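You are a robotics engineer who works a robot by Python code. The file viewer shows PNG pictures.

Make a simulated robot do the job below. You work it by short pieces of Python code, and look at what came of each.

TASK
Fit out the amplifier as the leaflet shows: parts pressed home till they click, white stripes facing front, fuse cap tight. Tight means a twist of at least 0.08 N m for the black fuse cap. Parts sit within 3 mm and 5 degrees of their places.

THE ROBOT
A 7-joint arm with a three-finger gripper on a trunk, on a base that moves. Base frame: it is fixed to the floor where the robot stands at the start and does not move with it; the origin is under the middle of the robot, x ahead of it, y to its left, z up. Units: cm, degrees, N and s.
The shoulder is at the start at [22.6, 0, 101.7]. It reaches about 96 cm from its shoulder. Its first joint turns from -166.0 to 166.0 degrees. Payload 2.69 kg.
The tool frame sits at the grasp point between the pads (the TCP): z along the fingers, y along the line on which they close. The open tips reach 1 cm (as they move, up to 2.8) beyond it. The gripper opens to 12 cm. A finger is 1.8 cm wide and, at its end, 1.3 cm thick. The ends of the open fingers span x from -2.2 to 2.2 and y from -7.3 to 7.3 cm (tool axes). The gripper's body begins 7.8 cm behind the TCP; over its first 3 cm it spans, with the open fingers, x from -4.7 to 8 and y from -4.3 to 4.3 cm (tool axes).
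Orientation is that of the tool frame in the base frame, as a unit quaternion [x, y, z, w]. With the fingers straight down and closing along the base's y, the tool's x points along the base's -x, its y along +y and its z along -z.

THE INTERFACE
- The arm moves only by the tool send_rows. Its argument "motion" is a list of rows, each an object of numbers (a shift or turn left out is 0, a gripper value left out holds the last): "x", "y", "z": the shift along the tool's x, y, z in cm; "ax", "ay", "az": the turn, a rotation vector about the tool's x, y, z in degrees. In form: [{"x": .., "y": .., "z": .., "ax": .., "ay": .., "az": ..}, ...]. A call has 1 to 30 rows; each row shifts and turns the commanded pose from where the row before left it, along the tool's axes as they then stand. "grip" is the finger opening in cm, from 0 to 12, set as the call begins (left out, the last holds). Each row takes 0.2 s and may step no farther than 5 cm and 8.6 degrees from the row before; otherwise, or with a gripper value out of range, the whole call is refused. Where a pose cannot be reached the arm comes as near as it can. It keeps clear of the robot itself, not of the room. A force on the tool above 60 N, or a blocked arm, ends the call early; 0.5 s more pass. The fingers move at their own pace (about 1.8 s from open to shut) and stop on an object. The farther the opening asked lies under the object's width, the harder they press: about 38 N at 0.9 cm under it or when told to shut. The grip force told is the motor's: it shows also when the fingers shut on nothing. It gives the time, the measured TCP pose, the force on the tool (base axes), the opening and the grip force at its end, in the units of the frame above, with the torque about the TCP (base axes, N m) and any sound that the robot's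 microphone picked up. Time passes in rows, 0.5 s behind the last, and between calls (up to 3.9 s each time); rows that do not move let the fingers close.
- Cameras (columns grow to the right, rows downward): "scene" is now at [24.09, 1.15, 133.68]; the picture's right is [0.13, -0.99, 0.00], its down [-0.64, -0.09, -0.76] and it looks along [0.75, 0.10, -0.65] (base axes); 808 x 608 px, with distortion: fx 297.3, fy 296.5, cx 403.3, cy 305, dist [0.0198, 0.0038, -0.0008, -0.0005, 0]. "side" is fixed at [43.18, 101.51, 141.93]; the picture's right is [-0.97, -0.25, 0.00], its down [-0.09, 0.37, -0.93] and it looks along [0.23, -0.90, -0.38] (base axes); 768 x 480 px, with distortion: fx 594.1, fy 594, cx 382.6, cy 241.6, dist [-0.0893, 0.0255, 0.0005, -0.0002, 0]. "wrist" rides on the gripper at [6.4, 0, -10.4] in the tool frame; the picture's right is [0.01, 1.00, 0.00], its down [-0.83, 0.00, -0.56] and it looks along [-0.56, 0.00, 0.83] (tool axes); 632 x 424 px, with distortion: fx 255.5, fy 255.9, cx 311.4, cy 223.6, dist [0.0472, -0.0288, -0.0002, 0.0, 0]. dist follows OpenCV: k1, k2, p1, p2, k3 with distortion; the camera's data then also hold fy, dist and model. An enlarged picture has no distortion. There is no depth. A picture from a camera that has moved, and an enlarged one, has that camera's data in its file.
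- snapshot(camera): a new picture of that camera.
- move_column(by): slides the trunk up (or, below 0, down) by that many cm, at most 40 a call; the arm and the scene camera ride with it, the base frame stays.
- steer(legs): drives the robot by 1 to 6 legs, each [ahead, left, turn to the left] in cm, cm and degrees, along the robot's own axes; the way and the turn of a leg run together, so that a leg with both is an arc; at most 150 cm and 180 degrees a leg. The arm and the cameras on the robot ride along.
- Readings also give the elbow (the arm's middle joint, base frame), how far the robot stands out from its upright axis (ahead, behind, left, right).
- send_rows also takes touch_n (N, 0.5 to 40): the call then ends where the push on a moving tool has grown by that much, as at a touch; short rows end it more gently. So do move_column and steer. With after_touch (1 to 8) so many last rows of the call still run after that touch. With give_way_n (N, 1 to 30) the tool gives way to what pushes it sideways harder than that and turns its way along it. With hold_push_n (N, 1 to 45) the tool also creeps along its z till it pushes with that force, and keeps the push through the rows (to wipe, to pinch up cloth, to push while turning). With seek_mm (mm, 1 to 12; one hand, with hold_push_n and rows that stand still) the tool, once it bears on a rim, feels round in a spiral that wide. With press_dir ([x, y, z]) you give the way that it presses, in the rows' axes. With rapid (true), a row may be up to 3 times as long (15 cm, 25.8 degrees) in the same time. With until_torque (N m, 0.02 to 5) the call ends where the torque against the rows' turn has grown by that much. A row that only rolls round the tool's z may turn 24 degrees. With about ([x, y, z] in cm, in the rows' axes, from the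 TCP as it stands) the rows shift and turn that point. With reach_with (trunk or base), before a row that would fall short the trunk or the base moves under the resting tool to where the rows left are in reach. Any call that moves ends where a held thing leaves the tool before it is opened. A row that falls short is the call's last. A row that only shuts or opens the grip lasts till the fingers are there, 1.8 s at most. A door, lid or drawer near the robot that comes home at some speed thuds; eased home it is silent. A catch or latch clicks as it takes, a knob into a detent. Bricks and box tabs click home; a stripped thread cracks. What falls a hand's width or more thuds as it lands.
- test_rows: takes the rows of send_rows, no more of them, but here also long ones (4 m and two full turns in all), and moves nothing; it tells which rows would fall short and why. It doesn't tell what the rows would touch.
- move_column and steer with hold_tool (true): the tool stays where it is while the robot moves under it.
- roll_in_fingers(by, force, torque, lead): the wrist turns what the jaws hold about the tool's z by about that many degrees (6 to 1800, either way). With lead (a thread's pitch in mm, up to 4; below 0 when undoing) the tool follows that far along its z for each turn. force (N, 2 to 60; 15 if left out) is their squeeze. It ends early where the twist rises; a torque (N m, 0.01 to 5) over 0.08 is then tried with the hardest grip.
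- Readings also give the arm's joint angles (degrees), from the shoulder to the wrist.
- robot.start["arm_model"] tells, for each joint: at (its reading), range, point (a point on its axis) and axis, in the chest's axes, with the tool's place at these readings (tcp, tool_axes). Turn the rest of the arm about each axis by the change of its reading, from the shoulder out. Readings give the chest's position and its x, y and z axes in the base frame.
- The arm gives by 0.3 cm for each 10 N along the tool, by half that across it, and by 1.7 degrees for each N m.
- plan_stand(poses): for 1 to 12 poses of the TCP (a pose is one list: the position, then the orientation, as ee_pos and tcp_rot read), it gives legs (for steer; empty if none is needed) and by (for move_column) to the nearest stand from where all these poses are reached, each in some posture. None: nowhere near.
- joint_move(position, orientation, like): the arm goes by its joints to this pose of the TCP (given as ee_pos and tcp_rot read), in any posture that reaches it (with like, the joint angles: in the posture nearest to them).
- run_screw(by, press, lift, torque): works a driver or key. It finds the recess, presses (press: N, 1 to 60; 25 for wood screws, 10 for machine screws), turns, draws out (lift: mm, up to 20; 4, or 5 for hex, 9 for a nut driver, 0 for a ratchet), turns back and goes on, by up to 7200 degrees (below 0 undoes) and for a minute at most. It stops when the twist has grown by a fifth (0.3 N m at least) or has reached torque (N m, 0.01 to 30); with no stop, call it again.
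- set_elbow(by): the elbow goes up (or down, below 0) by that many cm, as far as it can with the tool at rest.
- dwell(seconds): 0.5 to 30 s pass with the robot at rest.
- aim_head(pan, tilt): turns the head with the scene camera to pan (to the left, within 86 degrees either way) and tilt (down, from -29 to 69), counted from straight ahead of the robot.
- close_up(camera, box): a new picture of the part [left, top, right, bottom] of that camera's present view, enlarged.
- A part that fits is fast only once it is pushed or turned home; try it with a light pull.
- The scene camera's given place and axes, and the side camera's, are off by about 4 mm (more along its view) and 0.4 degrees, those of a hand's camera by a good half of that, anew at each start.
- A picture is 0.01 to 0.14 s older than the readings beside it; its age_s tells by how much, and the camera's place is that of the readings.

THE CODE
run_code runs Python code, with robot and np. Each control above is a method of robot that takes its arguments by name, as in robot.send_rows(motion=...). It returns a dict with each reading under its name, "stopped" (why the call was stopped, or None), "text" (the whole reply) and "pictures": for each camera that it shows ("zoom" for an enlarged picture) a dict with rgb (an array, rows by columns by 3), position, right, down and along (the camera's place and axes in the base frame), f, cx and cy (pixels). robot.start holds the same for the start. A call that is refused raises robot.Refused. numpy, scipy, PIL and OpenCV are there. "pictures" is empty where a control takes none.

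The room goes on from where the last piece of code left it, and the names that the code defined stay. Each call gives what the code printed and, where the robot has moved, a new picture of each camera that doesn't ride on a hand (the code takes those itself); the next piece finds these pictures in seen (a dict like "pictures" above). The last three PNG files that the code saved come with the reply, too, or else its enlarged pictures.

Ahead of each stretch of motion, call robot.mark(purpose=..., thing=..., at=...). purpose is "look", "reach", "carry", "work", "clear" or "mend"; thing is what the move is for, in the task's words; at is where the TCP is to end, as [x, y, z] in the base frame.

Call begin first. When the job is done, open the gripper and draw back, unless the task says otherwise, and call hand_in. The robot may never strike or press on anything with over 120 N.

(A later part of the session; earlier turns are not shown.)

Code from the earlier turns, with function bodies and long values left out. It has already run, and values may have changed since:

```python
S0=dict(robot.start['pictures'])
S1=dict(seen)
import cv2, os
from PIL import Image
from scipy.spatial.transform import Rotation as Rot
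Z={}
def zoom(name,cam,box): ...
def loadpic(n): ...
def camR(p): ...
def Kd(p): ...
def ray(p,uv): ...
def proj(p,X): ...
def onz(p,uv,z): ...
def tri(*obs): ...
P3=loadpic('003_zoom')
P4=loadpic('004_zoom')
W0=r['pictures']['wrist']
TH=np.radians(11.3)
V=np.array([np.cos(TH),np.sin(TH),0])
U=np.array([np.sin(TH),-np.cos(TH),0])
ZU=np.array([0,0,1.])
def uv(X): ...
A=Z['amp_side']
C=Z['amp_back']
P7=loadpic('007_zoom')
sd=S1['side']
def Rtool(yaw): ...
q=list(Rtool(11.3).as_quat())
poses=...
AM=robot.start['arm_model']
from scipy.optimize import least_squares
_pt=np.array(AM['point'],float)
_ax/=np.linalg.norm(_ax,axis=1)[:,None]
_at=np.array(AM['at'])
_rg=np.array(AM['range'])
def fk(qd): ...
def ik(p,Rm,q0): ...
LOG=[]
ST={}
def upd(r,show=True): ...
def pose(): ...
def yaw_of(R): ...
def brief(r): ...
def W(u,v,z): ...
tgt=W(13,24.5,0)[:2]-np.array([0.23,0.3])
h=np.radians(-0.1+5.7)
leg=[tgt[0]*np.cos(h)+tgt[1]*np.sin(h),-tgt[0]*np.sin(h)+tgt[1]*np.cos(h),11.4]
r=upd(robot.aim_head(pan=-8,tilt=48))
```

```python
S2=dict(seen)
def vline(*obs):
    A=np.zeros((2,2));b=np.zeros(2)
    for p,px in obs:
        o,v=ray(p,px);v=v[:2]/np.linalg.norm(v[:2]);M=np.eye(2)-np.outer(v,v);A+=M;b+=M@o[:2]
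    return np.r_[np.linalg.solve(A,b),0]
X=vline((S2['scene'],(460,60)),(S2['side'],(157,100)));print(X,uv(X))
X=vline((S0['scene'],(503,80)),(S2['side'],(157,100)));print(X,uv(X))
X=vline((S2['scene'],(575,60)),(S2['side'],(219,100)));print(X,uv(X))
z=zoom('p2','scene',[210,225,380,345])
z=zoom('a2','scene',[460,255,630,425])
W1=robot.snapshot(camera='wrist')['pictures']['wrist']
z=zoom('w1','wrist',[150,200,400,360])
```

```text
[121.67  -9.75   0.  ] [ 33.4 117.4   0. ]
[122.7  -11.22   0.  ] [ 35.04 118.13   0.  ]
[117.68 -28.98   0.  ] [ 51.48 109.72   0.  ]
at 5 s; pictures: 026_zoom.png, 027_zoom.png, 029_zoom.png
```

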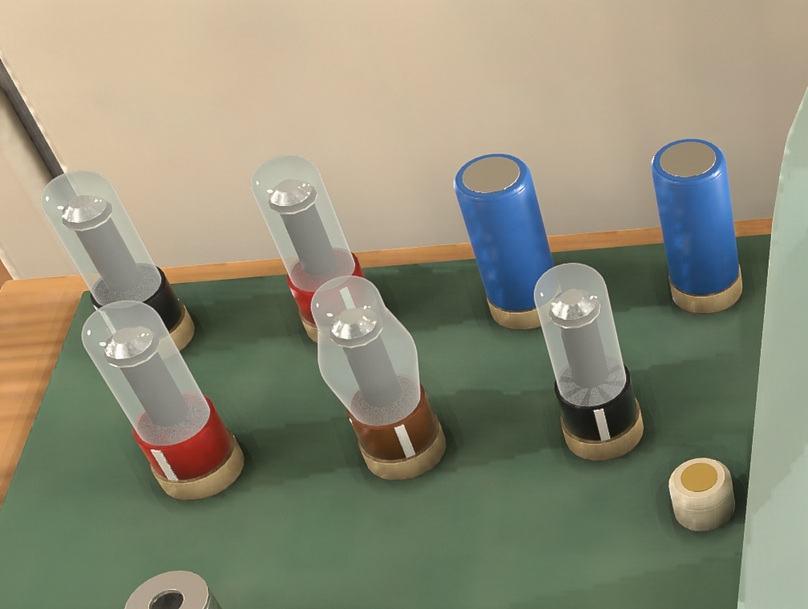

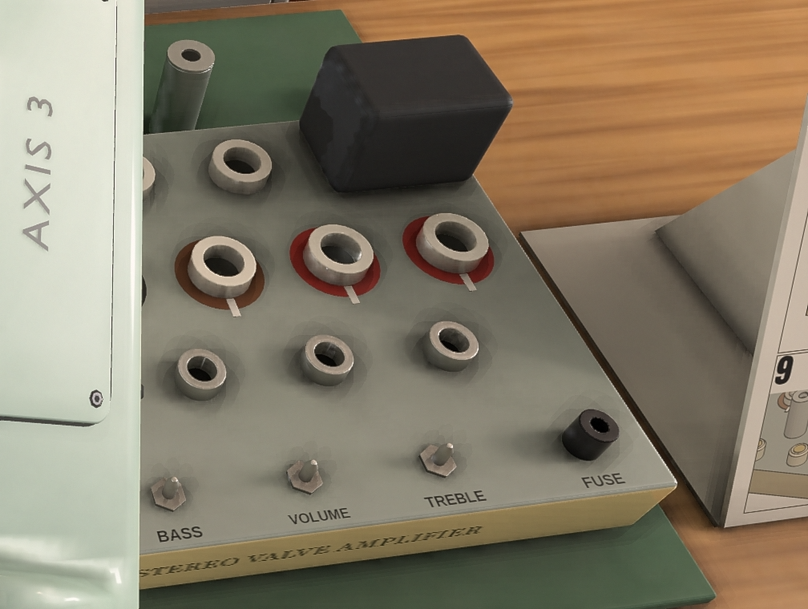

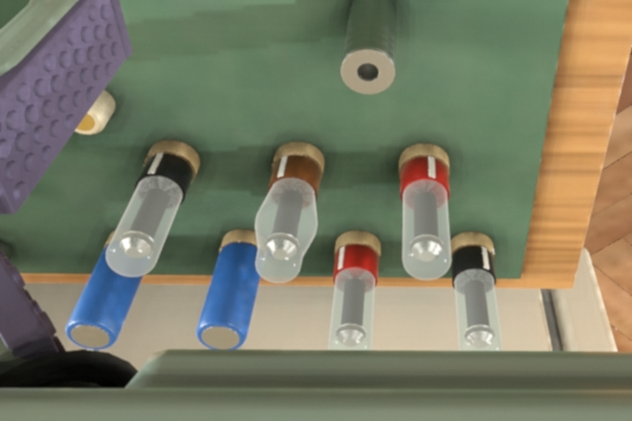

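```python
for obs in [((S0['scene'],(296,235)),(Z['w1'],(549,320))),((Z['p2'],(30,120)),(Z['w1'],(549,320))),((Z['p2'],(30,120)),(S0['scene'],(296,235)))]:
    X=vline(*obs);print(X,uv(X))
p2=Z['p2'];w1=Z['w1'];a2=Z['a2']
for k,o in {'capL':[(P3,(469,75)),(P4,(216,227)),(p2,(491,174)),(w1,(220,336))],'capR':[(P3,(585,72)),(P4,(248,184)),(p2,(687,158)),(w1,(92,335))],'sh1':[(P3,(302,270)),(P4,(425,311)),(w1,(368,71))]}.items():
    X,e=tri(*o);print(k,X,np.round(e,2),uv(X))
for k,(a,b) in {'s5':((400,133),(454,236)),'s4':((387,173),(340,248)),'s3':((373,217),(222,260)),'m4':((502,155),(454,341)),'m3':((493,198),(329,355)),'m2':((484,244),(201,369)),'c2':((263,191),(241,161)),'fuse':((604,121),(598,424)),'k3':((599,168),(448,444))}.items():
    X,e=tri((A,a),(a2,b));print(k,X,np.round(e,2),uv(X))
X,e=tri((C,(472,76)),(a2,(191,55)));print('sh4',X,e,uv(X))
X,e=tri((A,(328,29)),(a2,(513,100)));print('trafo',X,e,uv(X))
```

```text
[110.68  49.49   0.  ] [-26.84 118.23   0.  ]
[110.73  49.51   0.  ] [-26.86 118.29   0.  ]
[110.74  49.52   0.  ] [-26.86 118.3    0.  ]
capL [99.67 19.05 90.93] [0.07 0.11 0.08 0.23] [  0.85 101.47  90.93]
capR [101.44  10.32  90.89] [0.07 0.13 0.11 0.26] [  9.75 101.5   90.89]
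sh1 [76.76 25.19 89.37] [0.11 0.15 0.19] [-9.66 80.21 89.37]
s5 [ 87.08 -30.76  89.03] [0.2 0.2] [47.22 79.36 89.03]
s4 [ 85.84 -24.58  89.06] [0.2 0.2] [40.92 79.36 89.06]
s3 [ 84.57 -18.32  89.09] [0.19 0.19] [34.53 79.34 89.09]
m4 [ 80.43 -28.94  89.  ] [0.22 0.22] [44.14 73.2  89.  ]
m3 [ 79.19 -22.72  88.99] [0.2 0.2] [37.79 73.21 88.99]
m2 [ 77.91 -16.45  89.05] [0.17 0.17] [31.4  73.17 89.05]
c2 [ 91.57 -20.28  89.15] [0.12 0.12] [37.83 85.82 89.15]
fuse [ 75.72 -33.67  89.82] [0.16 0.16] [47.85 67.65 89.82]
k3 [ 74.31 -26.73  89.71] [0.16 0.16] [40.77 67.63 89.71]
sh4 [100.32 -18.48  89.28] [0.1675448707667274, 0.16754487076673805] [37.78 94.76 89.28]
trafo [ 92.2  -33.27  94.12] [0.13954780181511062, 0.1395478018151299] [50.69 83.9  94.12]
at 5 s; pictures: none, as the robot has not moved
```

```python
from scipy.spatial.transform import Slerp
YAW=11.3
def rows_from(poses,start=None):
    p,R=start or pose();rows=[]
    for p2,R2 in poses:
        d=R.inv().apply(p2-p);a=np.degrees((R.inv()*R2).as_rotvec())
        rows.append(dict(x=float(d[0]),y=float(d[1]),z=float(d[2]),ax=float(a[0]),ay=float(a[1]),az=float(a[2])));p,R=p2,R2
    return rows
def plan(wps,R1=None,vmax=4.0,acc=1.3,rad=4.0,turn=(0.0,1.0),start=None,wmax=7.0):
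    """rounded path through wps with eased speed; the turn runs over the given share of the way"""
    p0,R0=start or pose();R1=R0 if R1 is None else R1
    P=[p0]+[np.array(w,float) for w in wps];pts=[P[0]]
    for i in range(1,len(P)-1):
        a,b,c=P[i-1],P[i],P[i+1];la,lc=np.linalg.norm(b-a),np.linalg.norm(c-b)
        r_=rad[i-1] if hasattr(rad,'__len__') else rad
        ra=min(r_,la*(0.5 if i>1 else 0.9));rc=min(r_,lc*(0.5 if i<len(P)-2 else 0.9))
        s,e=b+(a-b)/la*ra,b+(c-b)/lc*rc
        for t in np.linspace(0,1,15): pts.append((1-t)**2*s+2*t*(1-t)*b+t*t*e)
    pts.append(P[-1]);pts=np.array(pts)
    s=np.r_[0,np.cumsum(np.linalg.norm(np.diff(pts,axis=0),axis=1)+1e-9)];L=s[-1]
    ang=np.degrees((R0.inv()*R1).magnitude());sl=Slerp([0,1],Rot.concatenate([R0,R1]))
    for n in range(1,31):
        k=np.arange(n);w=np.minimum(np.minimum((k+0.6)*acc,(n-k-0.4)*acc),vmax)
        if w.sum()<L and n<30: continue
        f=np.cumsum(w)/w.sum();g=np.clip((f-turn[0])/(turn[1]-turn[0]),0,1)
        if (np.diff(np.r_[0,g]).max()*ang<=wmax) : break
    out=[(np.array([np.interp(x*L,s,pts[:,j]) for j in range(3)]),sl(y)) for x,y in zip(f,g)]
    return out
def go(wps,R1=None,grip=None,show=True,pk={},**kw):
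    rows=rows_from(plan(wps,R1,**pk))
    if grip is not None: kw['grip']=float(grip)
    return upd(robot.send_rows(motion=rows,**kw),show)
WP={}
def wshot(name,X=None,half=53,save=None):
    """enlarged wrist picture round the point X"""
    p,R=pose()
    if X is None: pic=robot.snapshot(camera='wrist')['pictures']['wrist']
    else:
        m=R.as_matrix();cam=dict(W0);cam['position']=p+m@np.array([6.4,0,-10.4])
        for k,v in zip(('right','down','along'),([0.005,1,0],[-.83,0,-.56],[-.56,0,.83])): cam[k]=m@np.array(v)
        c=proj(cam,X)[0];hy=half*424/632
        x0=int(np.clip(c[0]-half,0,632-2*half));y0=int(np.clip(c[1]-hy,0,424-2*hy))
        pic=robot.close_up(camera='wrist',box=[x0,y0,int(x0+2*half),int(y0+2*hy)])['pictures']['zoom']
    pic=dict(pic);pic['tcp']=p;pic['R']=R;WP[name]=pic
    if save: Image.fromarray(pic['rgb']).save(save)
    return pic
capR=W(9.75,101.5,90.9)
T=capR+[0,0,6.5]
robot.mark(purpose='reach',thing='blue capacitor',at=list(T))
wps=[W(8.5,99.5,103),T]
print(robot.test_rows(motion=rows_from(plan(wps,Rtool(YAW))))['text'])
r=go(wps,Rtool(YAW),grip=5.5);print(r['text'])
f=wshot('capR_full');Image.fromarray(f['rgb']).resize((1264,848),Image.LANCZOS).save('a.png')
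z=wshot('capR_z',capR-[0,0,3],half=80,save='b.png')
for p in (W0,W1,f,z): print([np.round(p[k],4).tolist() for k in ('position','right','down','along')],p['f'],p['cx'],p['cy'])
```

```text
every row is in reach
t=8.1 p=[101.48  10.18  97.4 ] uv=[  9.9  101.51] yaw=11.5 zax=[-0.02  0.23] F=[0.1, -0.1, 0.3] T=[-0.01, -0.02, -0.01] w=5.45 gf=0.0 elb=[80.1, -17.79, 112.41] stop=None {"joints allow a turn about the tool's z of": [310.0, -40.0]}
   >> ["joints allow a turn about the tool's z of: [310.0, -40.0]"]
time_s: 8.1
ee_pos: [101.48, 10.18, 97.4]
tcp_rot: [-0.1, 0.995, 0.002, 0.0]
contact_force: [0.1, -0.1, 0.3]
torque: [-0.01, -0.02, -0.01]
grip_width: 5.45
grasp_force: 0.0
joint angles: [42.2, 105.4, -78.0, 84.9, -75.3, 102.8, -133.6]
elbow: [80.1, -17.79, 112.41]
joints allow a turn about the tool's z of: [310.0, -40.0]
trunk travel left (down, up): [-59.4, 1.9]
robot x, y, heading: [26.41, -7.91, 11.8]
stands out: [82.3, 30.6, 30.6, 30.6]
chest position: [38.87, -5.27, 101.74]
chest axes: [[0.9786, 0.2059, 0.0], [-0.2059, 0.9786, 0.0], [0.0, 0.0, 1.0]]
head pan, tilt: [-8.0, 47.9]
[[36.62, 24.15, 118.1], [-0.0045, 1.0, 0.0014], [0.8315, 0.003, 0.5555], [0.5555, 0.0037, -0.8315]] 255.5 311.4 223.6
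[[57.28, 23.23, 117.98], [-0.2118, 0.9773, -0.0005], [0.812, 0.1763, 0.5565], [0.5439, 0.1174, -0.8309]] 255.5 311.4 223.6
[[95.21, 8.79, 107.8], [-0.2032, 0.9791, 0.0016], [0.8146, 0.1682, 0.5551], [0.5432, 0.1141, -0.8318]] 255.5 311.4 223.6
[[95.21, 8.79, 107.8], [-0.2032, 0.9791, 0.0016], [0.8146, 0.1682, 0.5551], [0.5432, 0.1141, -0.8318]] 1014.5 313.5 505.4
at 8 s; pictures: scene, side, a.png, b.png
```

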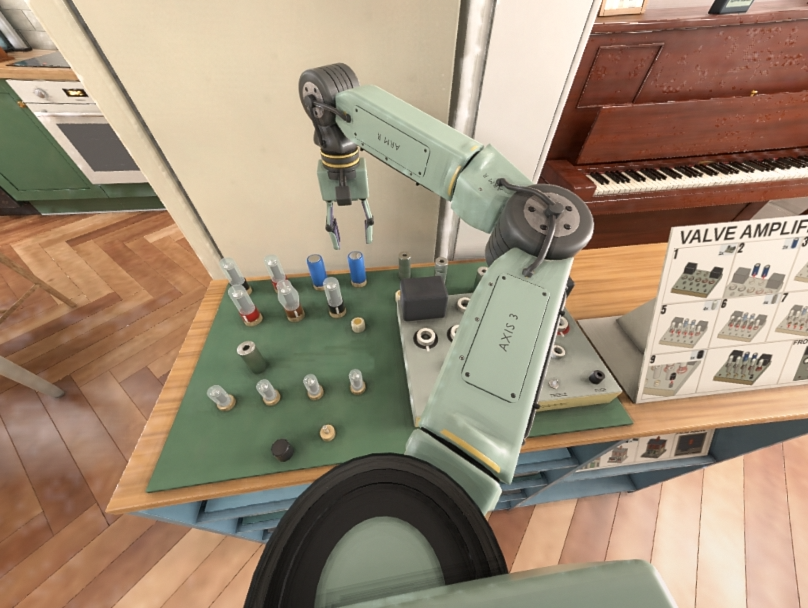

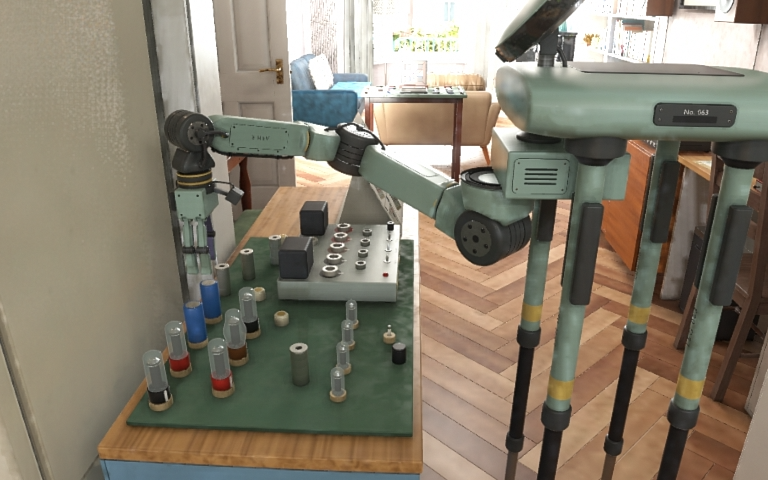

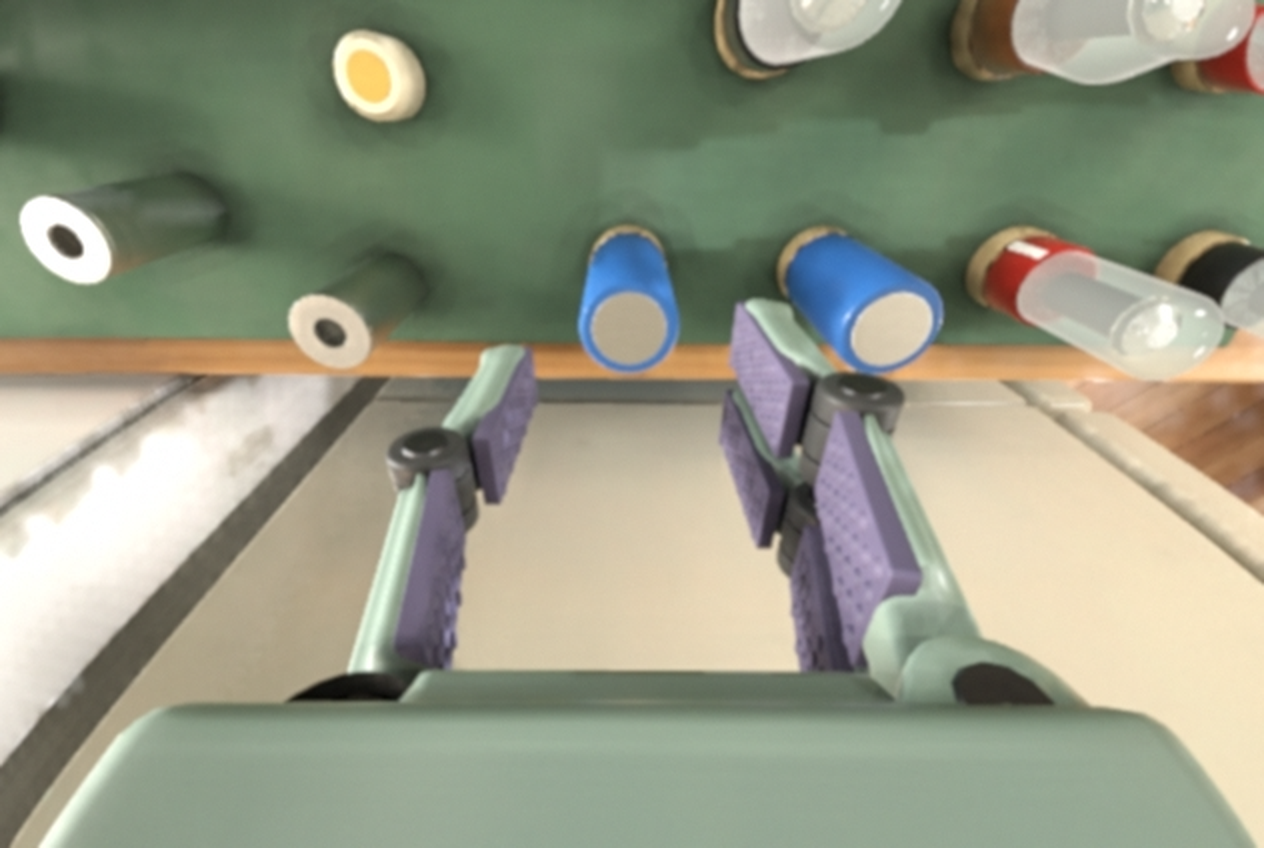

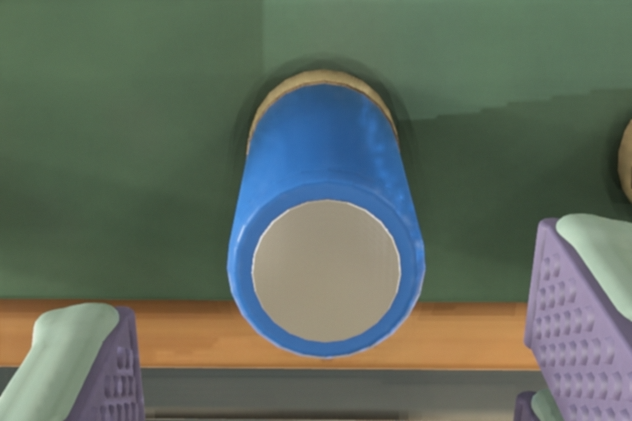

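```python
from scipy.ndimage import map_coordinates, gaussian_filter
S3=dict(seen)
def intool(pic,p,R):
    m=R.as_matrix();return m.T@(pic['position']-p),m.T@camR(pic)
for pic,p,R in [(W0,np.array(robot.start['ee_pos']),Rot.from_quat(robot.start['tcp_rot'])),(W1,np.array(LOG[1]['ee_pos']),Rot.from_quat(LOG[1]['tcp_rot'])),(f,f['tcp'],f['R'])]:
    a,b=intool(pic,p,R);print(np.round(a,3),np.round(b.T,4).tolist())
def circ(c,r,t,e1=U,e2=V): return np.array(c)+r*(np.cos(t)[:,None]*e1+np.sin(t)[:,None]*e2)
def edgepts(pic,c,r,t,search=8,sig=1.0,chan=None,sign=0):
    img=pic['rgb'].astype(float)
    if chan is not None: img=(img@np.array(chan,float))[...,None]
    img=gaussian_filter(img,(sig,sig,0))
    a=proj(pic,circ(c,r,t));b=proj(pic,circ(c,r,t+0.01));o=proj(pic,circ(c,r*1.05,t))
    tg=b-a;n=np.c_[tg[:,1],-tg[:,0]];n/=np.linalg.norm(n,axis=1)[:,None];n*=np.sign(((o-a)*n).sum(1))[:,None]
    s=np.arange(-search,search+.01,0.25);pts=a[:,None]+s[None,:,None]*n[:,None]
    prof=np.stack([map_coordinates(img[...,k],[pts[...,1],pts[...,0]],order=1,mode='nearest') for k in range(img.shape[2])],-1)
    g=np.gradient(gaussian_filter(prof,(0,2,0)),axis=1)
    g=np.linalg.norm(g,axis=2) if sign==0 else sign*g.sum(2)
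    i=g.argmax(1);ok=(i>0)&(i<len(s)-1)
    return pts[np.arange(len(t)),i][ok]
def backz(pic,px,z):
    K,d=Kd(pic);n=cv2.undistortPoints(np.array(px,float).reshape(-1,1,2),K,d)[:,0]
    v=np.c_[n,np.ones(len(n))]@camR(pic).T
    return pic['position']+v*((z-pic['position'][2])/v[:,2])[:,None]
def fitc(pic,c,r,search=(10,5,3),arc=(0,360),fixr=False,**kw):
    """level circle at the height c[2]: gives centre, radius, rms"""
    c=np.array(c,float);t=np.radians(np.linspace(arc[0],arc[1],90,endpoint=False))
    for s in search:
        px=edgepts(pic,c,r,t,search=s,**kw);Q=backz(pic,px,c[2])[:,:2]
        fun=lambda x:np.linalg.norm(Q-x[:2],axis=1)-(r if fixr else x[2])
        x=least_squares(fun,[c[0],c[1],r],loss='cauchy',f_scale=0.015).x
        res=fun(x);c[:2]=x[:2];r=r if fixr else x[2]
    return c,r,float(np.median(np.abs(res)))
def draw(pic,circs,name,scale=2,pts=()):
    im=cv2.resize(np.ascontiguousarray(pic['rgb']),None,fx=scale,fy=scale,interpolation=cv2.INTER_CUBIC)
    for c,r in circs:
        for a in proj(pic,circ(c,r,np.linspace(0,6.283,48))): cv2.circle(im,tuple(int(round((x+.5)*scale-.5)) for x in a),1,(255,0,255),-1)
    for X in pts:
        a=proj(pic,X)[0];cv2.drawMarker(im,tuple(int(round((x+.5)*scale-.5)) for x in a),(0,255,255),cv2.MARKER_CROSS,10,1)
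    Image.fromarray(im).save(name)
zc=WP['capR_z']
c,r_,e=fitc(zc,onz(zc,(326,270),90.9),1.24);print(uv(c),r_,e)
zl=wshot('capL_z',W(0.85,101.5,89),half=80)
c2_,r2_,e=fitc(zl,W(0.85,101.5,90.9),1.24,search=(20,10,4));print(uv(c2_),r2_,e)
draw(zc,[(c,r_),(c-[0,0,6.9],1.6),(c-[0,0,0.3],1.6)],'a.png')
z=zoom('a3','scene',[385,235,505,365]);Image.fromarray(z['rgb']).save('b.png')
z=zoom('g3','side',[160,215,260,335]);Image.fromarray(z['rgb']).save('c.png')
```

```text
[  6.3    0.12 -10.39] [[0.0065, 1.0, 0.0006], [-0.8315, 0.0058, -0.5555], [-0.5555, 0.0031, 0.8315]]
[  6.4   -0.15 -10.29] [[0.0051, 1.0, 0.0005], [-0.8309, 0.0046, -0.5564], [-0.5564, 0.0024, 0.8309]]
[  6.42  -0.07 -10.4 ] [[0.0043, 1.0, 0.0024], [-0.832, 0.0049, -0.5547], [-0.5547, 0.0004, 0.832]]
[  9.75 101.51  90.9 ] 1.2951000708341427 0.004389834448605745
[  0.79 101.52  90.9 ] 1.2956076944123371 0.0043440521349509265
at 8 s; pictures: a.png, b.png, c.png
```

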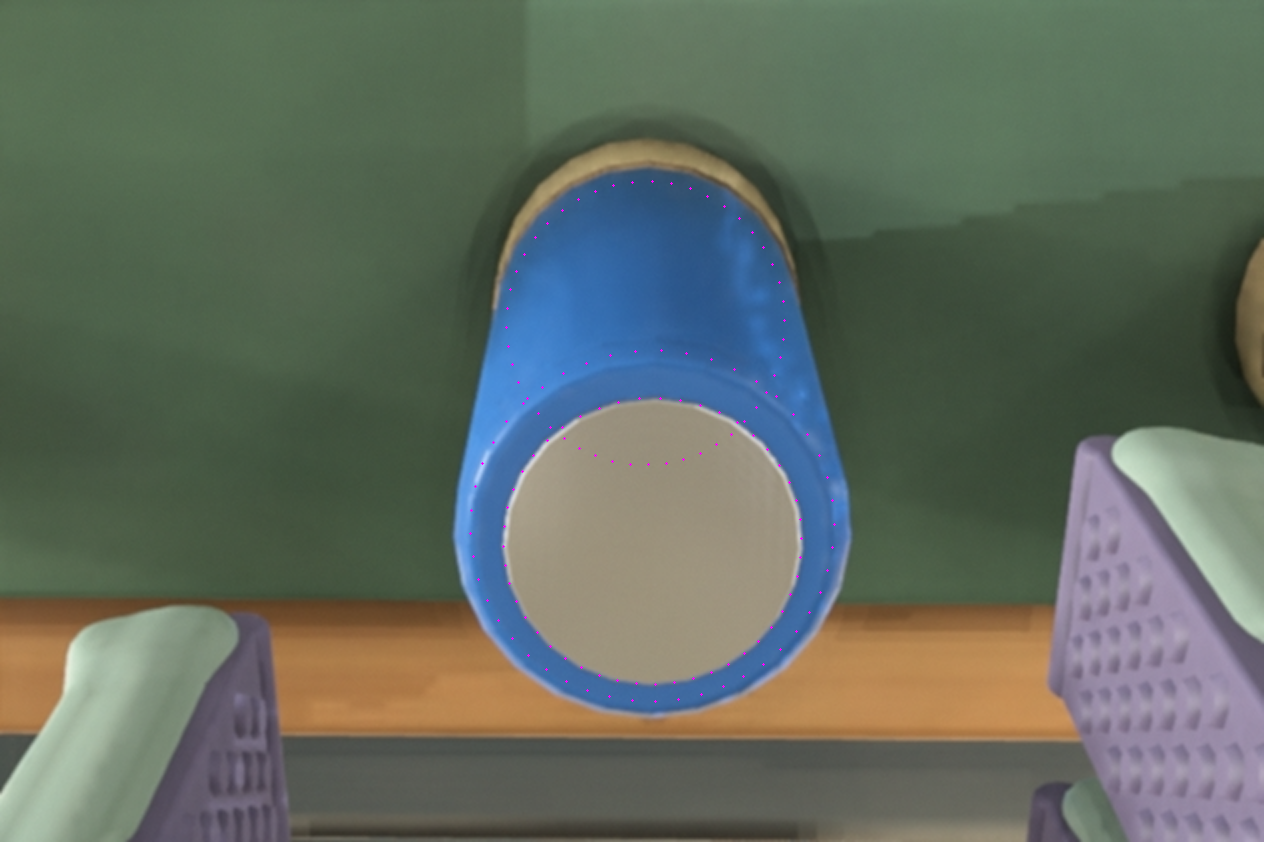

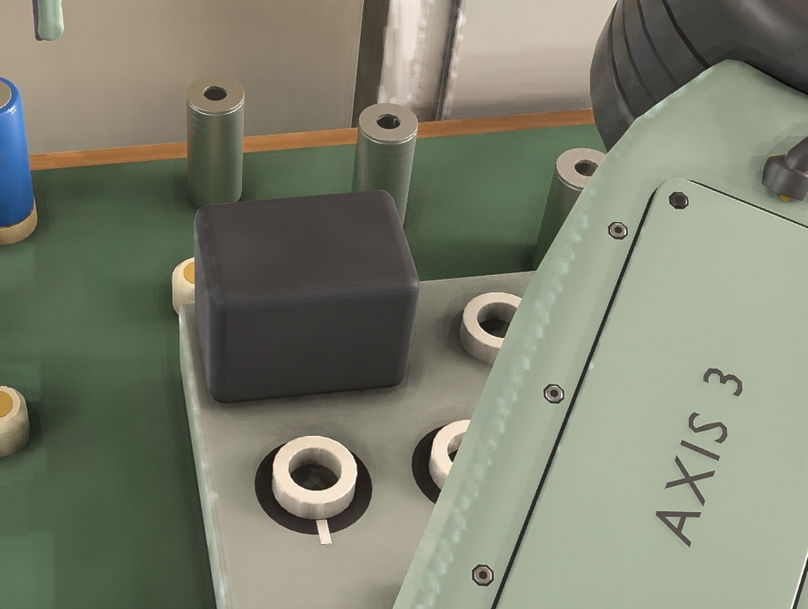

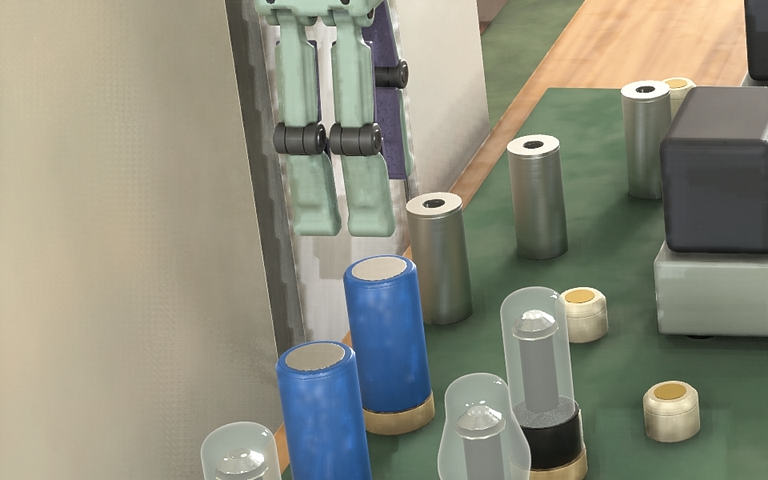

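```python
T=W(9.77,101.51,90.0)
robot.mark(purpose='reach',thing='blue capacitor',at=list(T))
r=go([T],Rtool(YAW),pk=dict(vmax=2.5,acc=1.0))
r=upd(robot.send_rows(motion=[{}],grip=2.7))
z=wshot('capR_held',pose()[0]+[0,0,-2],half=105,save='a.png')
z=zoom('g4','side',[160,235,260,345]);Image.fromarray(z['rgb']).save('c.png')
```

```text
t=9.5 p=[101.45  10.33  89.81] uv=[  9.75 101.51] yaw=11.0 zax=[-0.01  0.11] F=[0.5, 0.4, 0.4] T=[-0.02, -0.01, -0.01] w=5.45 gf=0.0 elb=[80.37, -19.05, 108.28] stop=None {"joints allow a turn about the tool's z of": [310.0, -40.0]}
   >> ["joints allow a turn about the tool's z of: [310.0, -40.0]"]
t=10.8 p=[101.45  10.3   89.83] uv=[  9.78 101.5 ] yaw=10.9 zax=[ 0.02 -0.23] F=[0.5, -0.9, -0.2] T=[-0.01, -0.03, 0.03] w=3.43 gf=22.7 elb=[80.46, -18.73, 108.6] stop=None {'mean force': [0.2, -0.09, -0.16], "joints allow a turn about the tool's z of": [310.0, -40.0]}
   >> ['mean force: [0.2, -0.09, -0.16]', "joints allow a turn about the tool's z of: [310.0, -40.0]"]
at 11 s; pictures: scene, side, a.png, c.png
```

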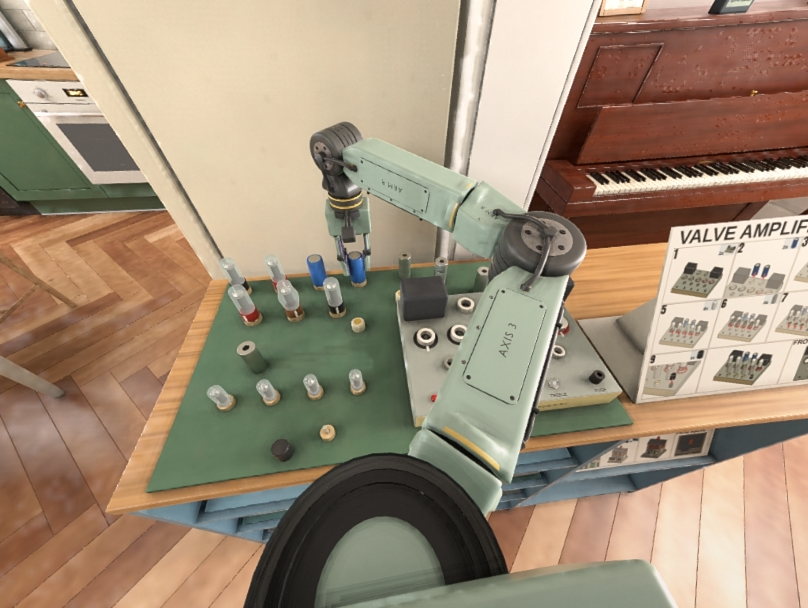

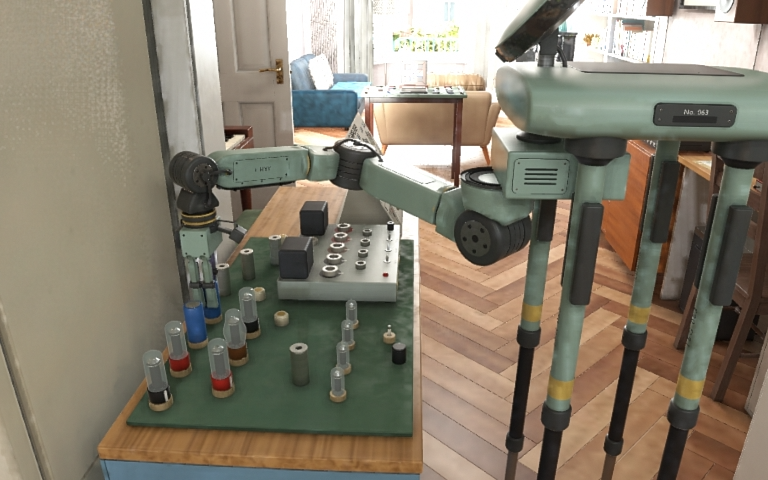

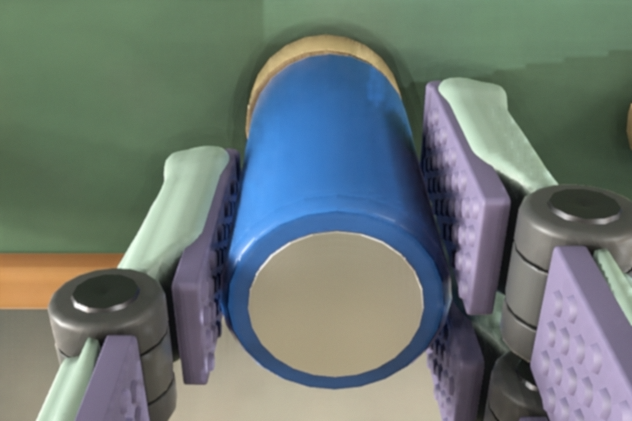

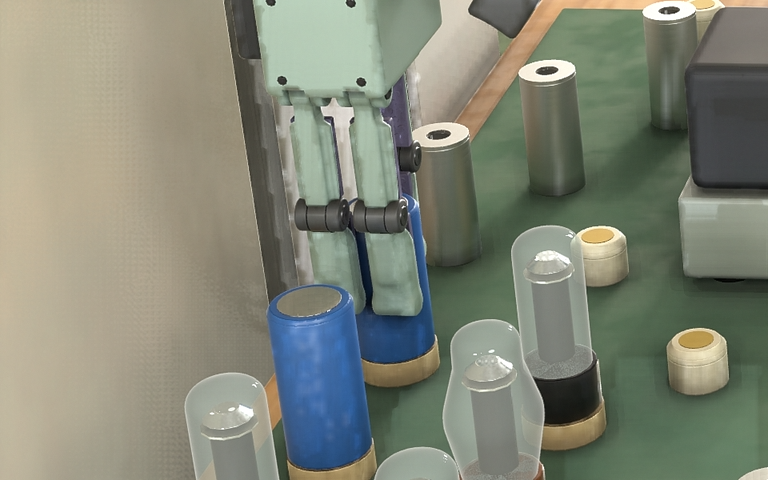

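```python
CAMP=np.array([6.4,0,-10.4]);_M=np.array([[0.005,1,0.001],[-0.8315,0.005,-0.5555],[-0.5555,0.002,0.8315]]).T
_u,_,_v=np.linalg.svd(_M);CAMR=_u@_v
EST=dict(p=W(9.77,101.5,89.85),R=Rtool(11.0))
def pose(): return EST['p'].copy(),EST['R']
def reading(r=None):
    r=r or ST;return np.array(r['ee_pos'],float),Rot.from_quat(r['tcp_rot'])
def blend(pc,Rc,r,k=0.4):
    p,R=reading(r);d=p-pc;a=(R*Rc.inv()).as_rotvec()
    if np.linalg.norm(d)>0.45 or np.degrees(np.linalg.norm(a))>1.2: k=1.0
    EST['p']=pc+k*d;EST['R']=Rot.from_rotvec(k*a)*Rc
    return d,np.degrees(a)
def brief(r):
    known={'stopped','text','time_s','ee_pos','tcp_rot','contact_force','torque','grip_width','grasp_force','joint angles','elbow','trunk travel left (down, up)','robot x, y, heading','stands out','chest position','chest axes','head pan, tilt','pictures'}
    p,R=reading(r);m=R.as_matrix();F=np.array(r['contact_force'])
    print(f"t={r['time_s']} uvz={uv(p)} yaw={yaw_of(R):.1f} lean_uv={np.degrees(uv(m[:,2])[:2])} Fuvz={uv(F)} T={r['torque']} w={r['grip_width']} gf={r['grasp_force']} elb={uv(r['elbow']).round()} j7={r['joint angles'][6]} stop={r['stopped']}")
    ex=[l for l in r['text'].split('\n') if l.split(':')[0] not in known and not l.startswith('joints allow')]
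    if ex: print('   >>',ex)
def send(rows,show=True,k=0.4,**kw):
    p,R=pose()
    for w in rows:
        p=p+R.apply([w.get('x',0),w.get('y',0),w.get('z',0)]);R=R*Rot.from_rotvec(np.radians([w.get('ax',0),w.get('ay',0),w.get('az',0)]))
    r=robot.send_rows(motion=rows,**kw);upd(r,show)
    d,a=blend(p,R,r,1.0 if r['stopped'] else k)
    if show: print('   off cmd',uv(d),a)
    return r
def go(wps,R1=None,grip=None,show=True,pk={},pre=(),post=(),**kw):
    rows=list(pre)+rows_from(plan(wps,R1,**pk))+list(post)
    if grip is not None: kw['grip']=float(grip)
    return send(rows,show,**kw)
def setcam(pic,p,R):
    m=R.as_matrix();pic['position']=p+m@CAMP;M=m@CAMR
    pic['right'],pic['down'],pic['along']=M[:,0],M[:,1],M[:,2];pic['tcp']=p.copy();pic['R']=R;return pic
def wshot(name,X=None,half=53,save=None):
    p,R=pose()
    if X is None: pic=robot.snapshot(camera='wrist')['pictures']['wrist']
    else:
        c=proj(setcam(dict(W0),p,R),X)[0];hy=half*424/632
        x0=int(np.clip(c[0]-half,0,632-2*half));y0=int(np.clip(c[1]-hy,0,424-2*hy))
        pic=robot.close_up(camera='wrist',box=[x0,y0,int(x0+2*half),int(y0+2*hy)])['pictures']['zoom']
    pic=dict(pic);pic['raw']={k:pic[k] for k in('position','right','down','along')};setcam(pic,p,R);WP[name]=pic
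    if save: Image.fromarray(cv2.resize(pic['rgb'],None,fx=1.5,fy=1.5,interpolation=cv2.INTER_CUBIC)).save(save)
    return pic
def toolpic(pic):
    """the picture in a frame where the tool stands upright at the origin with the nominal yaw"""
    return setcam(dict(pic),np.zeros(3),Rtool(YAW))
def fit_r(pic,c,r,**kw):
    """3D centre of a level circle of known radius"""
    c,r1,e=fitc(pic,c,r,**kw);return pic['position']+(c-pic['position'])*r/r1,e
tp=toolpic(WP['capR_held'])
c,e=fit_r(tp,onz(tp,(335,303),1.05),1.295);print('cap top in hand (u,v,up)',uv(c),e)
T=W(36.5,89.0,102.5)
robot.mark(purpose='carry',thing='blue capacitor',at=list(T))
p=pose()[0]
r=go([p+[0,0,13],T],Rtool(YAW),pk=dict(rad=9))
f=wshot('survey1',save='a.png')
z=wshot('c12',W(35,85,89),half=105,save='b.png')
z=zoom('g5','side',[250,160,370,280]);Image.fromarray(z['rgb']).save('c.png')
```

```text
cap top in hand (u,v,up) [-0.29  0.02  0.95] 0.003439616517194044
t=14.0 uvz=[ 36.46  88.94 102.66] yaw=11.5 lean_uv=[0.13 0.1 ] Fuvz=[ 0.12  0.08 -0.8 ] T=[0.0, -0.02, 0.0] w=3.43 gf=22.4 elb=[ 46.  57. 113.] j7=-158.7 stop=None
   off cmd [-0.04 -0.06  0.16] [-0.1  -0.13  0.18]
at 14 s; pictures: scene, side, a.png, b.png, c.png
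```

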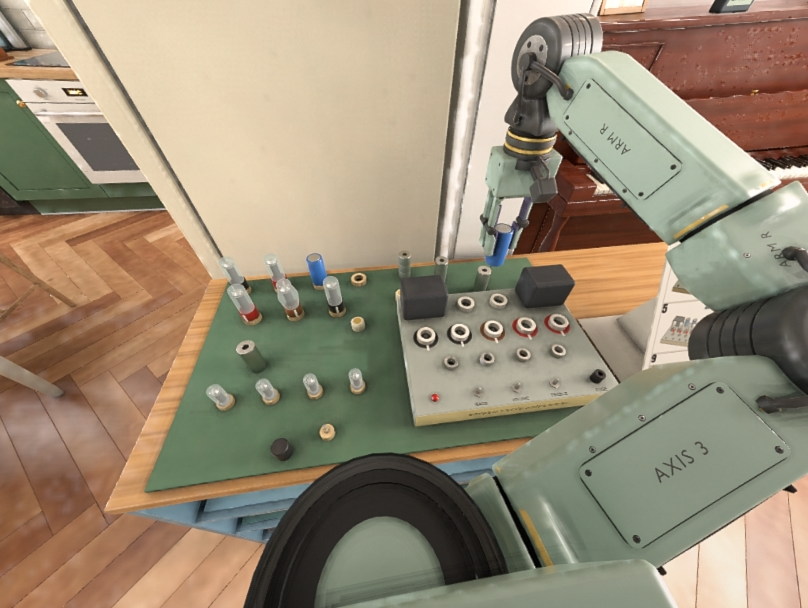

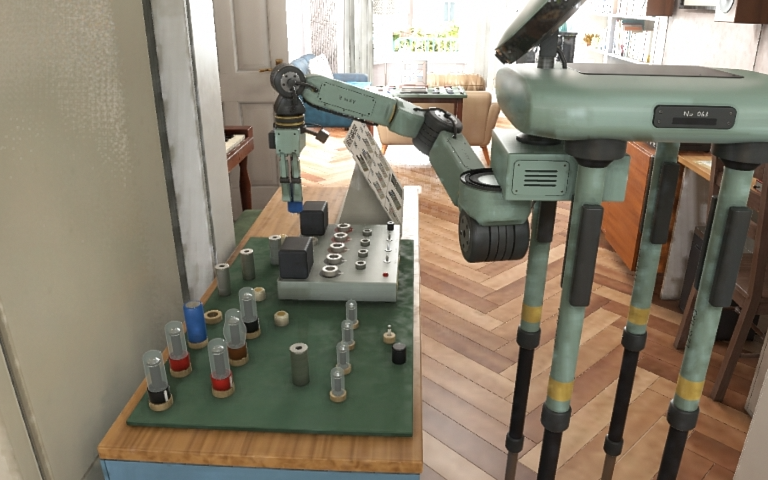

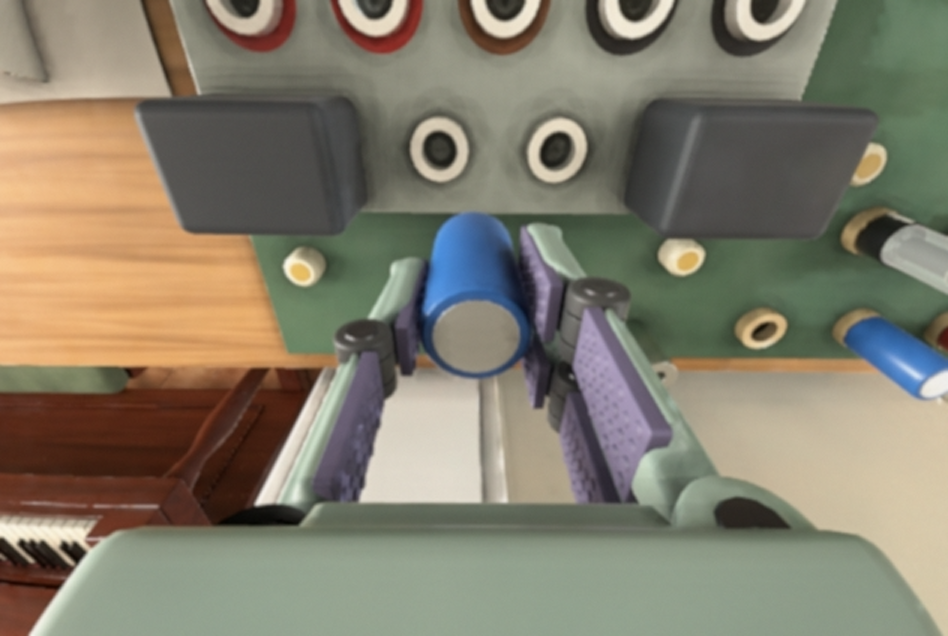

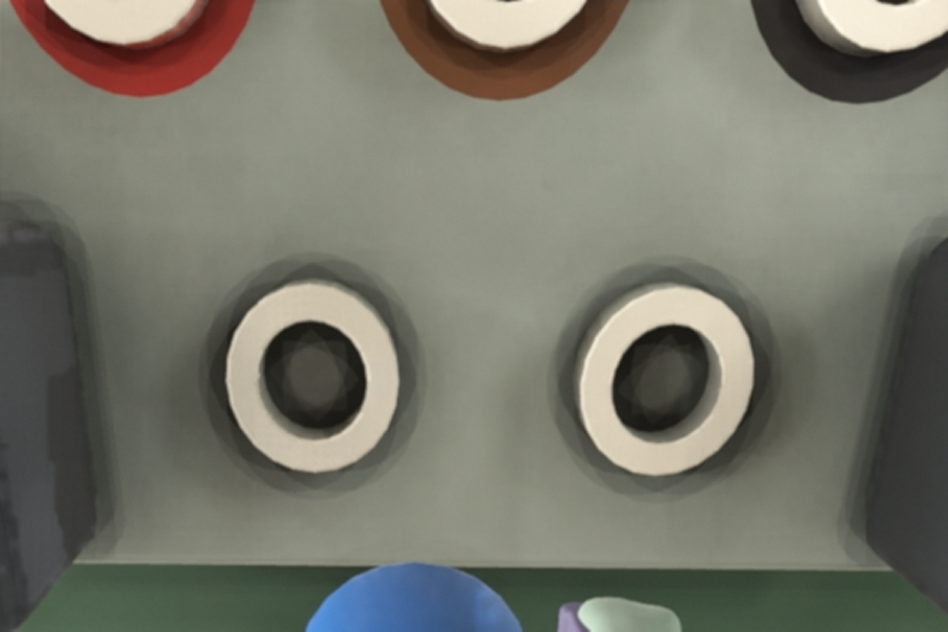

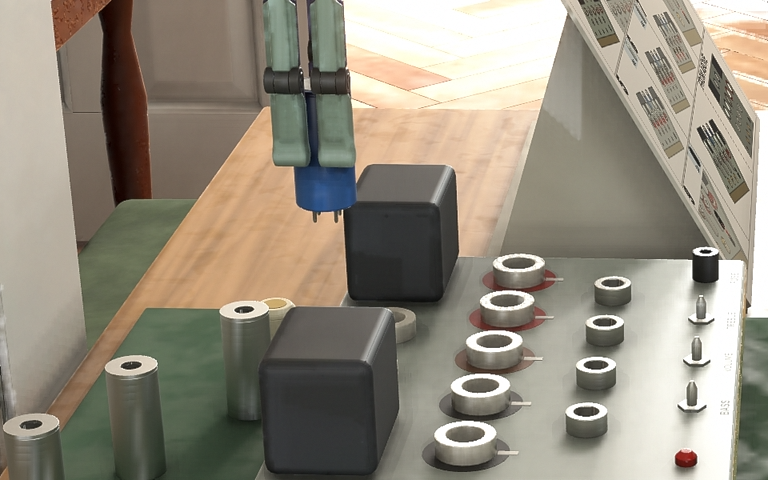

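```python
S4=dict(seen)
def findedges(pic,curve,search,sig=1.0,img=None):
    if img is None: img=gaussian_filter(pic['rgb'].astype(float),(sig,sig,0))
    a=proj(pic,curve);tg=np.gradient(a,axis=0);n=np.c_[tg[:,1],-tg[:,0]];n/=np.linalg.norm(n,axis=1)[:,None]
    s=np.arange(-search,search+.01,0.25);pts=a[:,None]+s[None,:,None]*n[:,None]
    prof=np.stack([map_coordinates(img[...,k],[pts[...,1],pts[...,0]],order=1,mode='nearest') for k in range(3)],-1)
    g=np.linalg.norm(np.gradient(gaussian_filter(prof,(0,2,0)),axis=1),axis=2)
    i=g.argmax(1);e=pts[np.arange(len(a)),i];H,Wd=img.shape[:2]
    ok=(i>0)&(i<len(s)-1)&(e[:,0]>2)&(e[:,0]<Wd-3)&(e[:,1]>2)&(e[:,1]<H-3)
    return e,n,ok
def mfit(model,x0,searches=(12,6,3),prior=None):
    """model(x) -> list of (picture, 3D curve)"""
    x=np.array(x0,float);imgs={}
    for s in searches:
        E=[]
        for pic,cv in model(x):
            if id(pic) not in imgs: imgs[id(pic)]=gaussian_filter(pic['rgb'].astype(float),(1,1,0))
            E.append(findedges(pic,cv,s,img=imgs[id(pic)]))
        def fun(x):
            o=[(((proj(pic,cv)-e)*n).sum(1))[ok] for (pic,cv),(e,n,ok) in zip(model(x),E)]
            if prior is not None: o.append(np.atleast_1d(prior(x)))
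            return np.concatenate(o)
        sol=least_squares(fun,x,loss='cauchy',f_scale=0.7);x=sol.x
    return x,float(np.median(np.abs(sol.fun)))
def drawm(curves,pic,name,scale=2):
    im=cv2.resize(np.ascontiguousarray(pic['rgb']),None,fx=scale,fy=scale,interpolation=cv2.INTER_CUBIC)
    for p_,cv in curves:
        if p_ is pic:
            for a in proj(pic,cv): cv2.circle(im,tuple(int(round((x+.5)*scale-.5)) for x in a),1,(255,0,255),-1)
    if name: Image.fromarray(im).save(name)
    return im
def frame(axis):
    a=axis/np.linalg.norm(axis);e1=np.cross(V,a);e1/=np.linalg.norm(e1);return e1,np.cross(a,e1),a
def arc(c,r,a0=0,a1=360,n=48,axis=ZU):
    e1,e2,_=frame(axis);return circ(c,r,np.radians(np.linspace(a0,a1,n,endpoint=(a1-a0)<360)),e1,e2)
def sil(pic,c,axis,r,h0,h1,side,n=16):
    a=axis/np.linalg.norm(axis);d=pic['position']-c;d=d-a*(d@a);D=np.linalg.norm(d);d/=D;w=np.cross(a,d)
    off=r*(d*r/D+side*w*np.sqrt(1-(r/D)**2));return c+off+np.linspace(h0,h1,n)[:,None]*a
zh=wshot('capR_hand',pose()[0]+[0,0,-1.5],half=70);tp=toolpic(zh)
def capmodel(x,tp):
    c=W(*x[:3]);ax=W(x[3],x[4],1);ax/=np.linalg.norm(ax);R_,L=x[5],x[6]
    return [(tp,arc(c,1.295,axis=ax)),(tp,sil(tp,c,ax,R_,-0.6,-6,1)),(tp,sil(tp,c,ax,R_,-0.6,-6,-1)),(tp,arc(c-L*ax,R_,200,340,24,ax))]
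x,e=mfit(lambda x:capmodel(x,tp),[-0.29,0.02,0.95,0,0,1.75,6.9],prior=lambda x:[(x[6]-6.9)*10]);print(x,np.degrees(x[3:5]),e)
drawm(capmodel(x,tp),tp,'a.png')
zs=WP['c12']
for nm,px in (('c2',(208,253)),('c1',(446,255))):
    c,r1,e=fitc(zs,onz(zs,px,89.0),1.03,search=(6,4,3));print(nm,uv(c),r1,e)
    c,r1,e=fitc(zs,c,1.7,search=(6,4,3),arc=(0,180));print(nm,uv(c),r1,e)
zc2=zoom('capsc','scene',[465,205,535,275]);Image.fromarray(zc2['rgb']).save('b.png')
zc3=zoom('capsd','side',[265,175,325,225]);Image.fromarray(zc3['rgb']).save('c.png')
zoom('ampL','scene',[405,285,515,410]);zoom('ampR','scene',[500,285,620,410])
```

```text
[-0.3   0.03  0.94 -0.    0.01  1.73  6.87] [-0.13  0.39] 0.5824460081036469
c2 [38.08 86.08 89.  ] 1.0132817550835878 0.00029319069964561795
c2 [38.08 86.07 89.  ] 1.6172275636337952 0.0004517727186359455
c1 [31.43 86.1  89.  ] 1.0159802880330409 0.00013783748959939057
c1 [31.43 86.08 89.  ] 1.626197787340066 0.0005226905282816885
at 14 s; pictures: a.png, b.png, c.png
```

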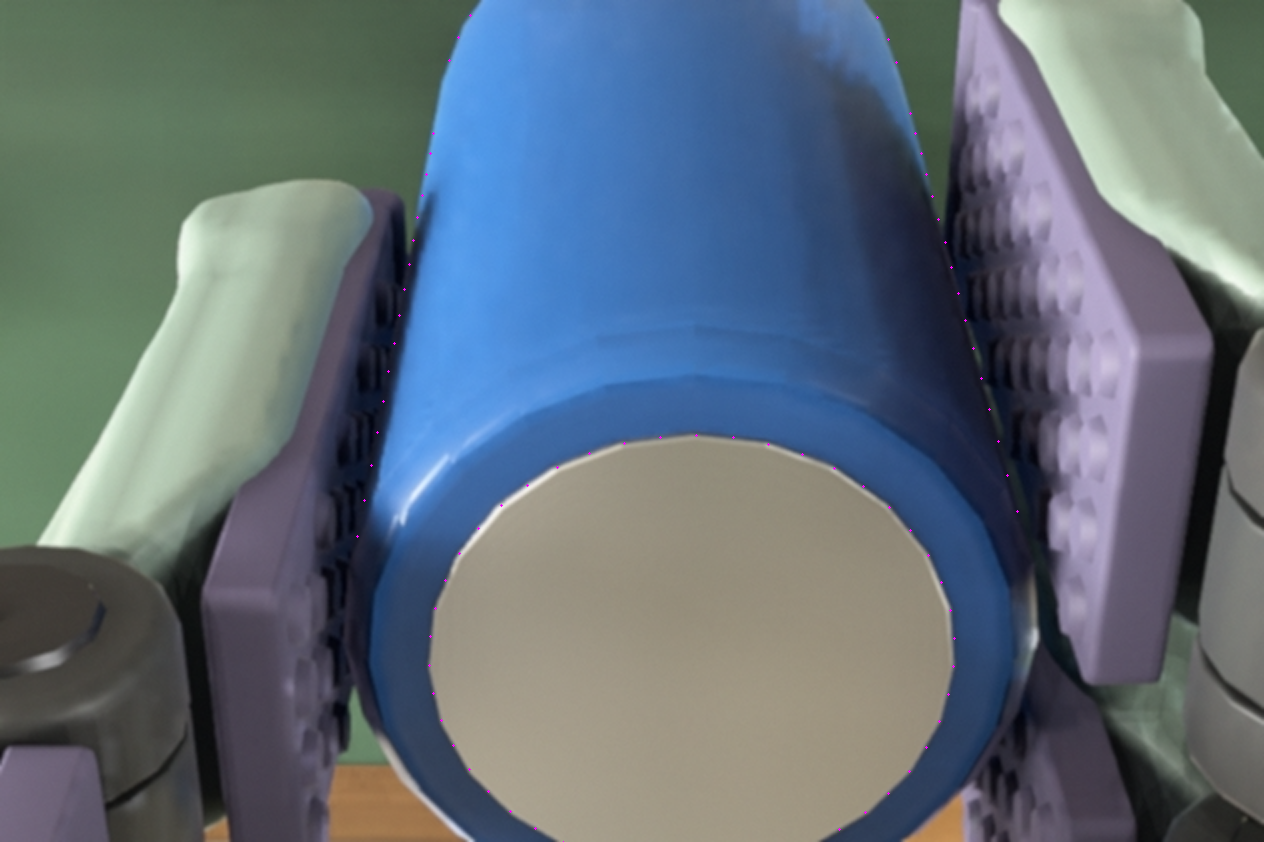

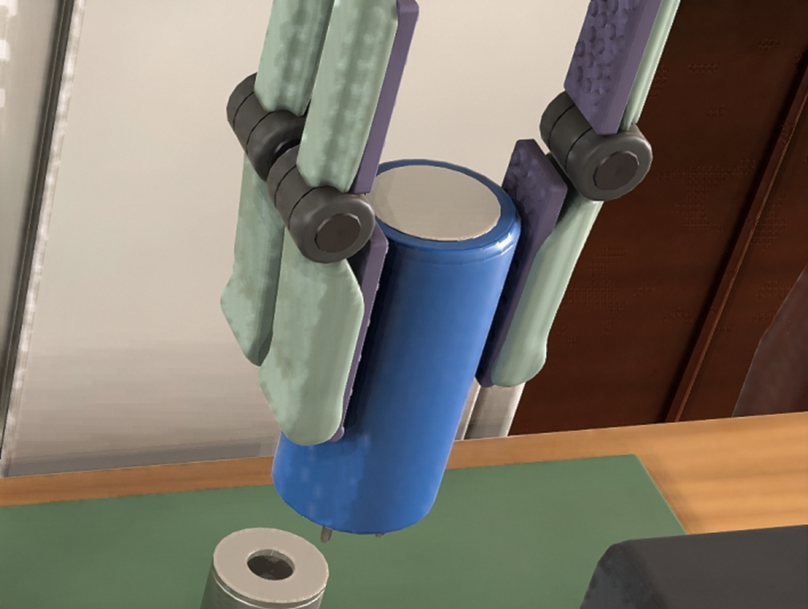

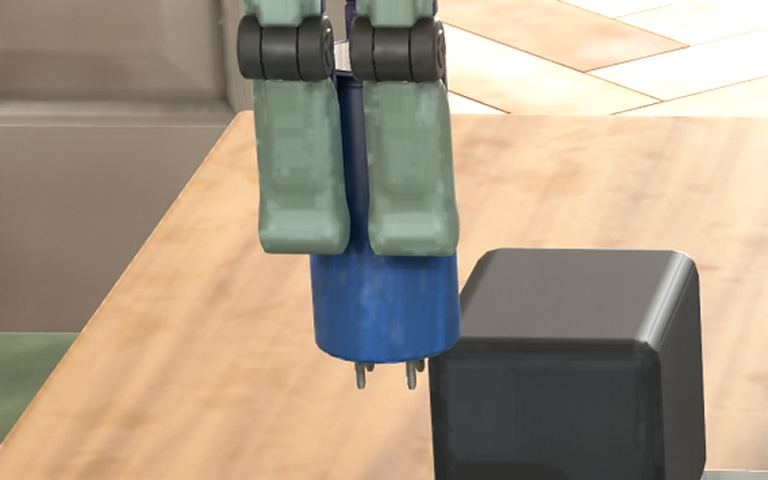

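```python
SOCK={'c2':W(38.08,86.08,89.0),'c1':W(31.43,86.09,89.0)}
T=W(38.39,86.08,96.6)
robot.mark(purpose='carry',thing='blue capacitor',at=list(T-[0,0,1.6]))
r=go([T+[0,0,2.5],T],Rtool(YAW),pk=dict(vmax=2.5,acc=1.0,rad=2.5))
r=send([dict(z=0.3)]*8,touch_n=5)
z=zoom('t','scene',[465,245,535,315]);Image.fromarray(z['rgb']).save('b.png')
z=zoom('t','side',[280,205,340,255]);Image.fromarray(z['rgb']).save('c.png')
```

```text
t=15.6 uvz=[38.38 86.   96.72] yaw=11.5 lean_uv=[0.01 0.11] Fuvz=[ 0.33 -0.37 -0.5 ] T=[-0.04, 0.01, 0.0] w=3.43 gf=23.0 elb=[ 47.  52. 111.] j7=-160.1 stop=None
   off cmd [-0.01 -0.08  0.12] [ 0.01 -0.11  0.18]
t=17.4 uvz=[38.38 86.   95.44] yaw=11.5 lean_uv=[0.01 0.11] Fuvz=[-0.67 -1.29 -3.4 ] T=[0.01, -0.02, 0.0] w=3.43 gf=22.7 elb=[ 48.  52. 111.] j7=-159.9 stop=stopped in row 7: the force on the tool changed by as much as was asked; the commanded pose now lies on the row's line, as far along as the tool got
   >> ["stopped in row 7: the force on the tool changed by as much as was asked; the commanded pose now lies on the row's line, as far along as the tool got"]
   off cmd [-0.   -0.05  1.19] [ 0.01 -0.07  0.11]
at 17 s; pictures: scene, side, b.png, c.png
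```

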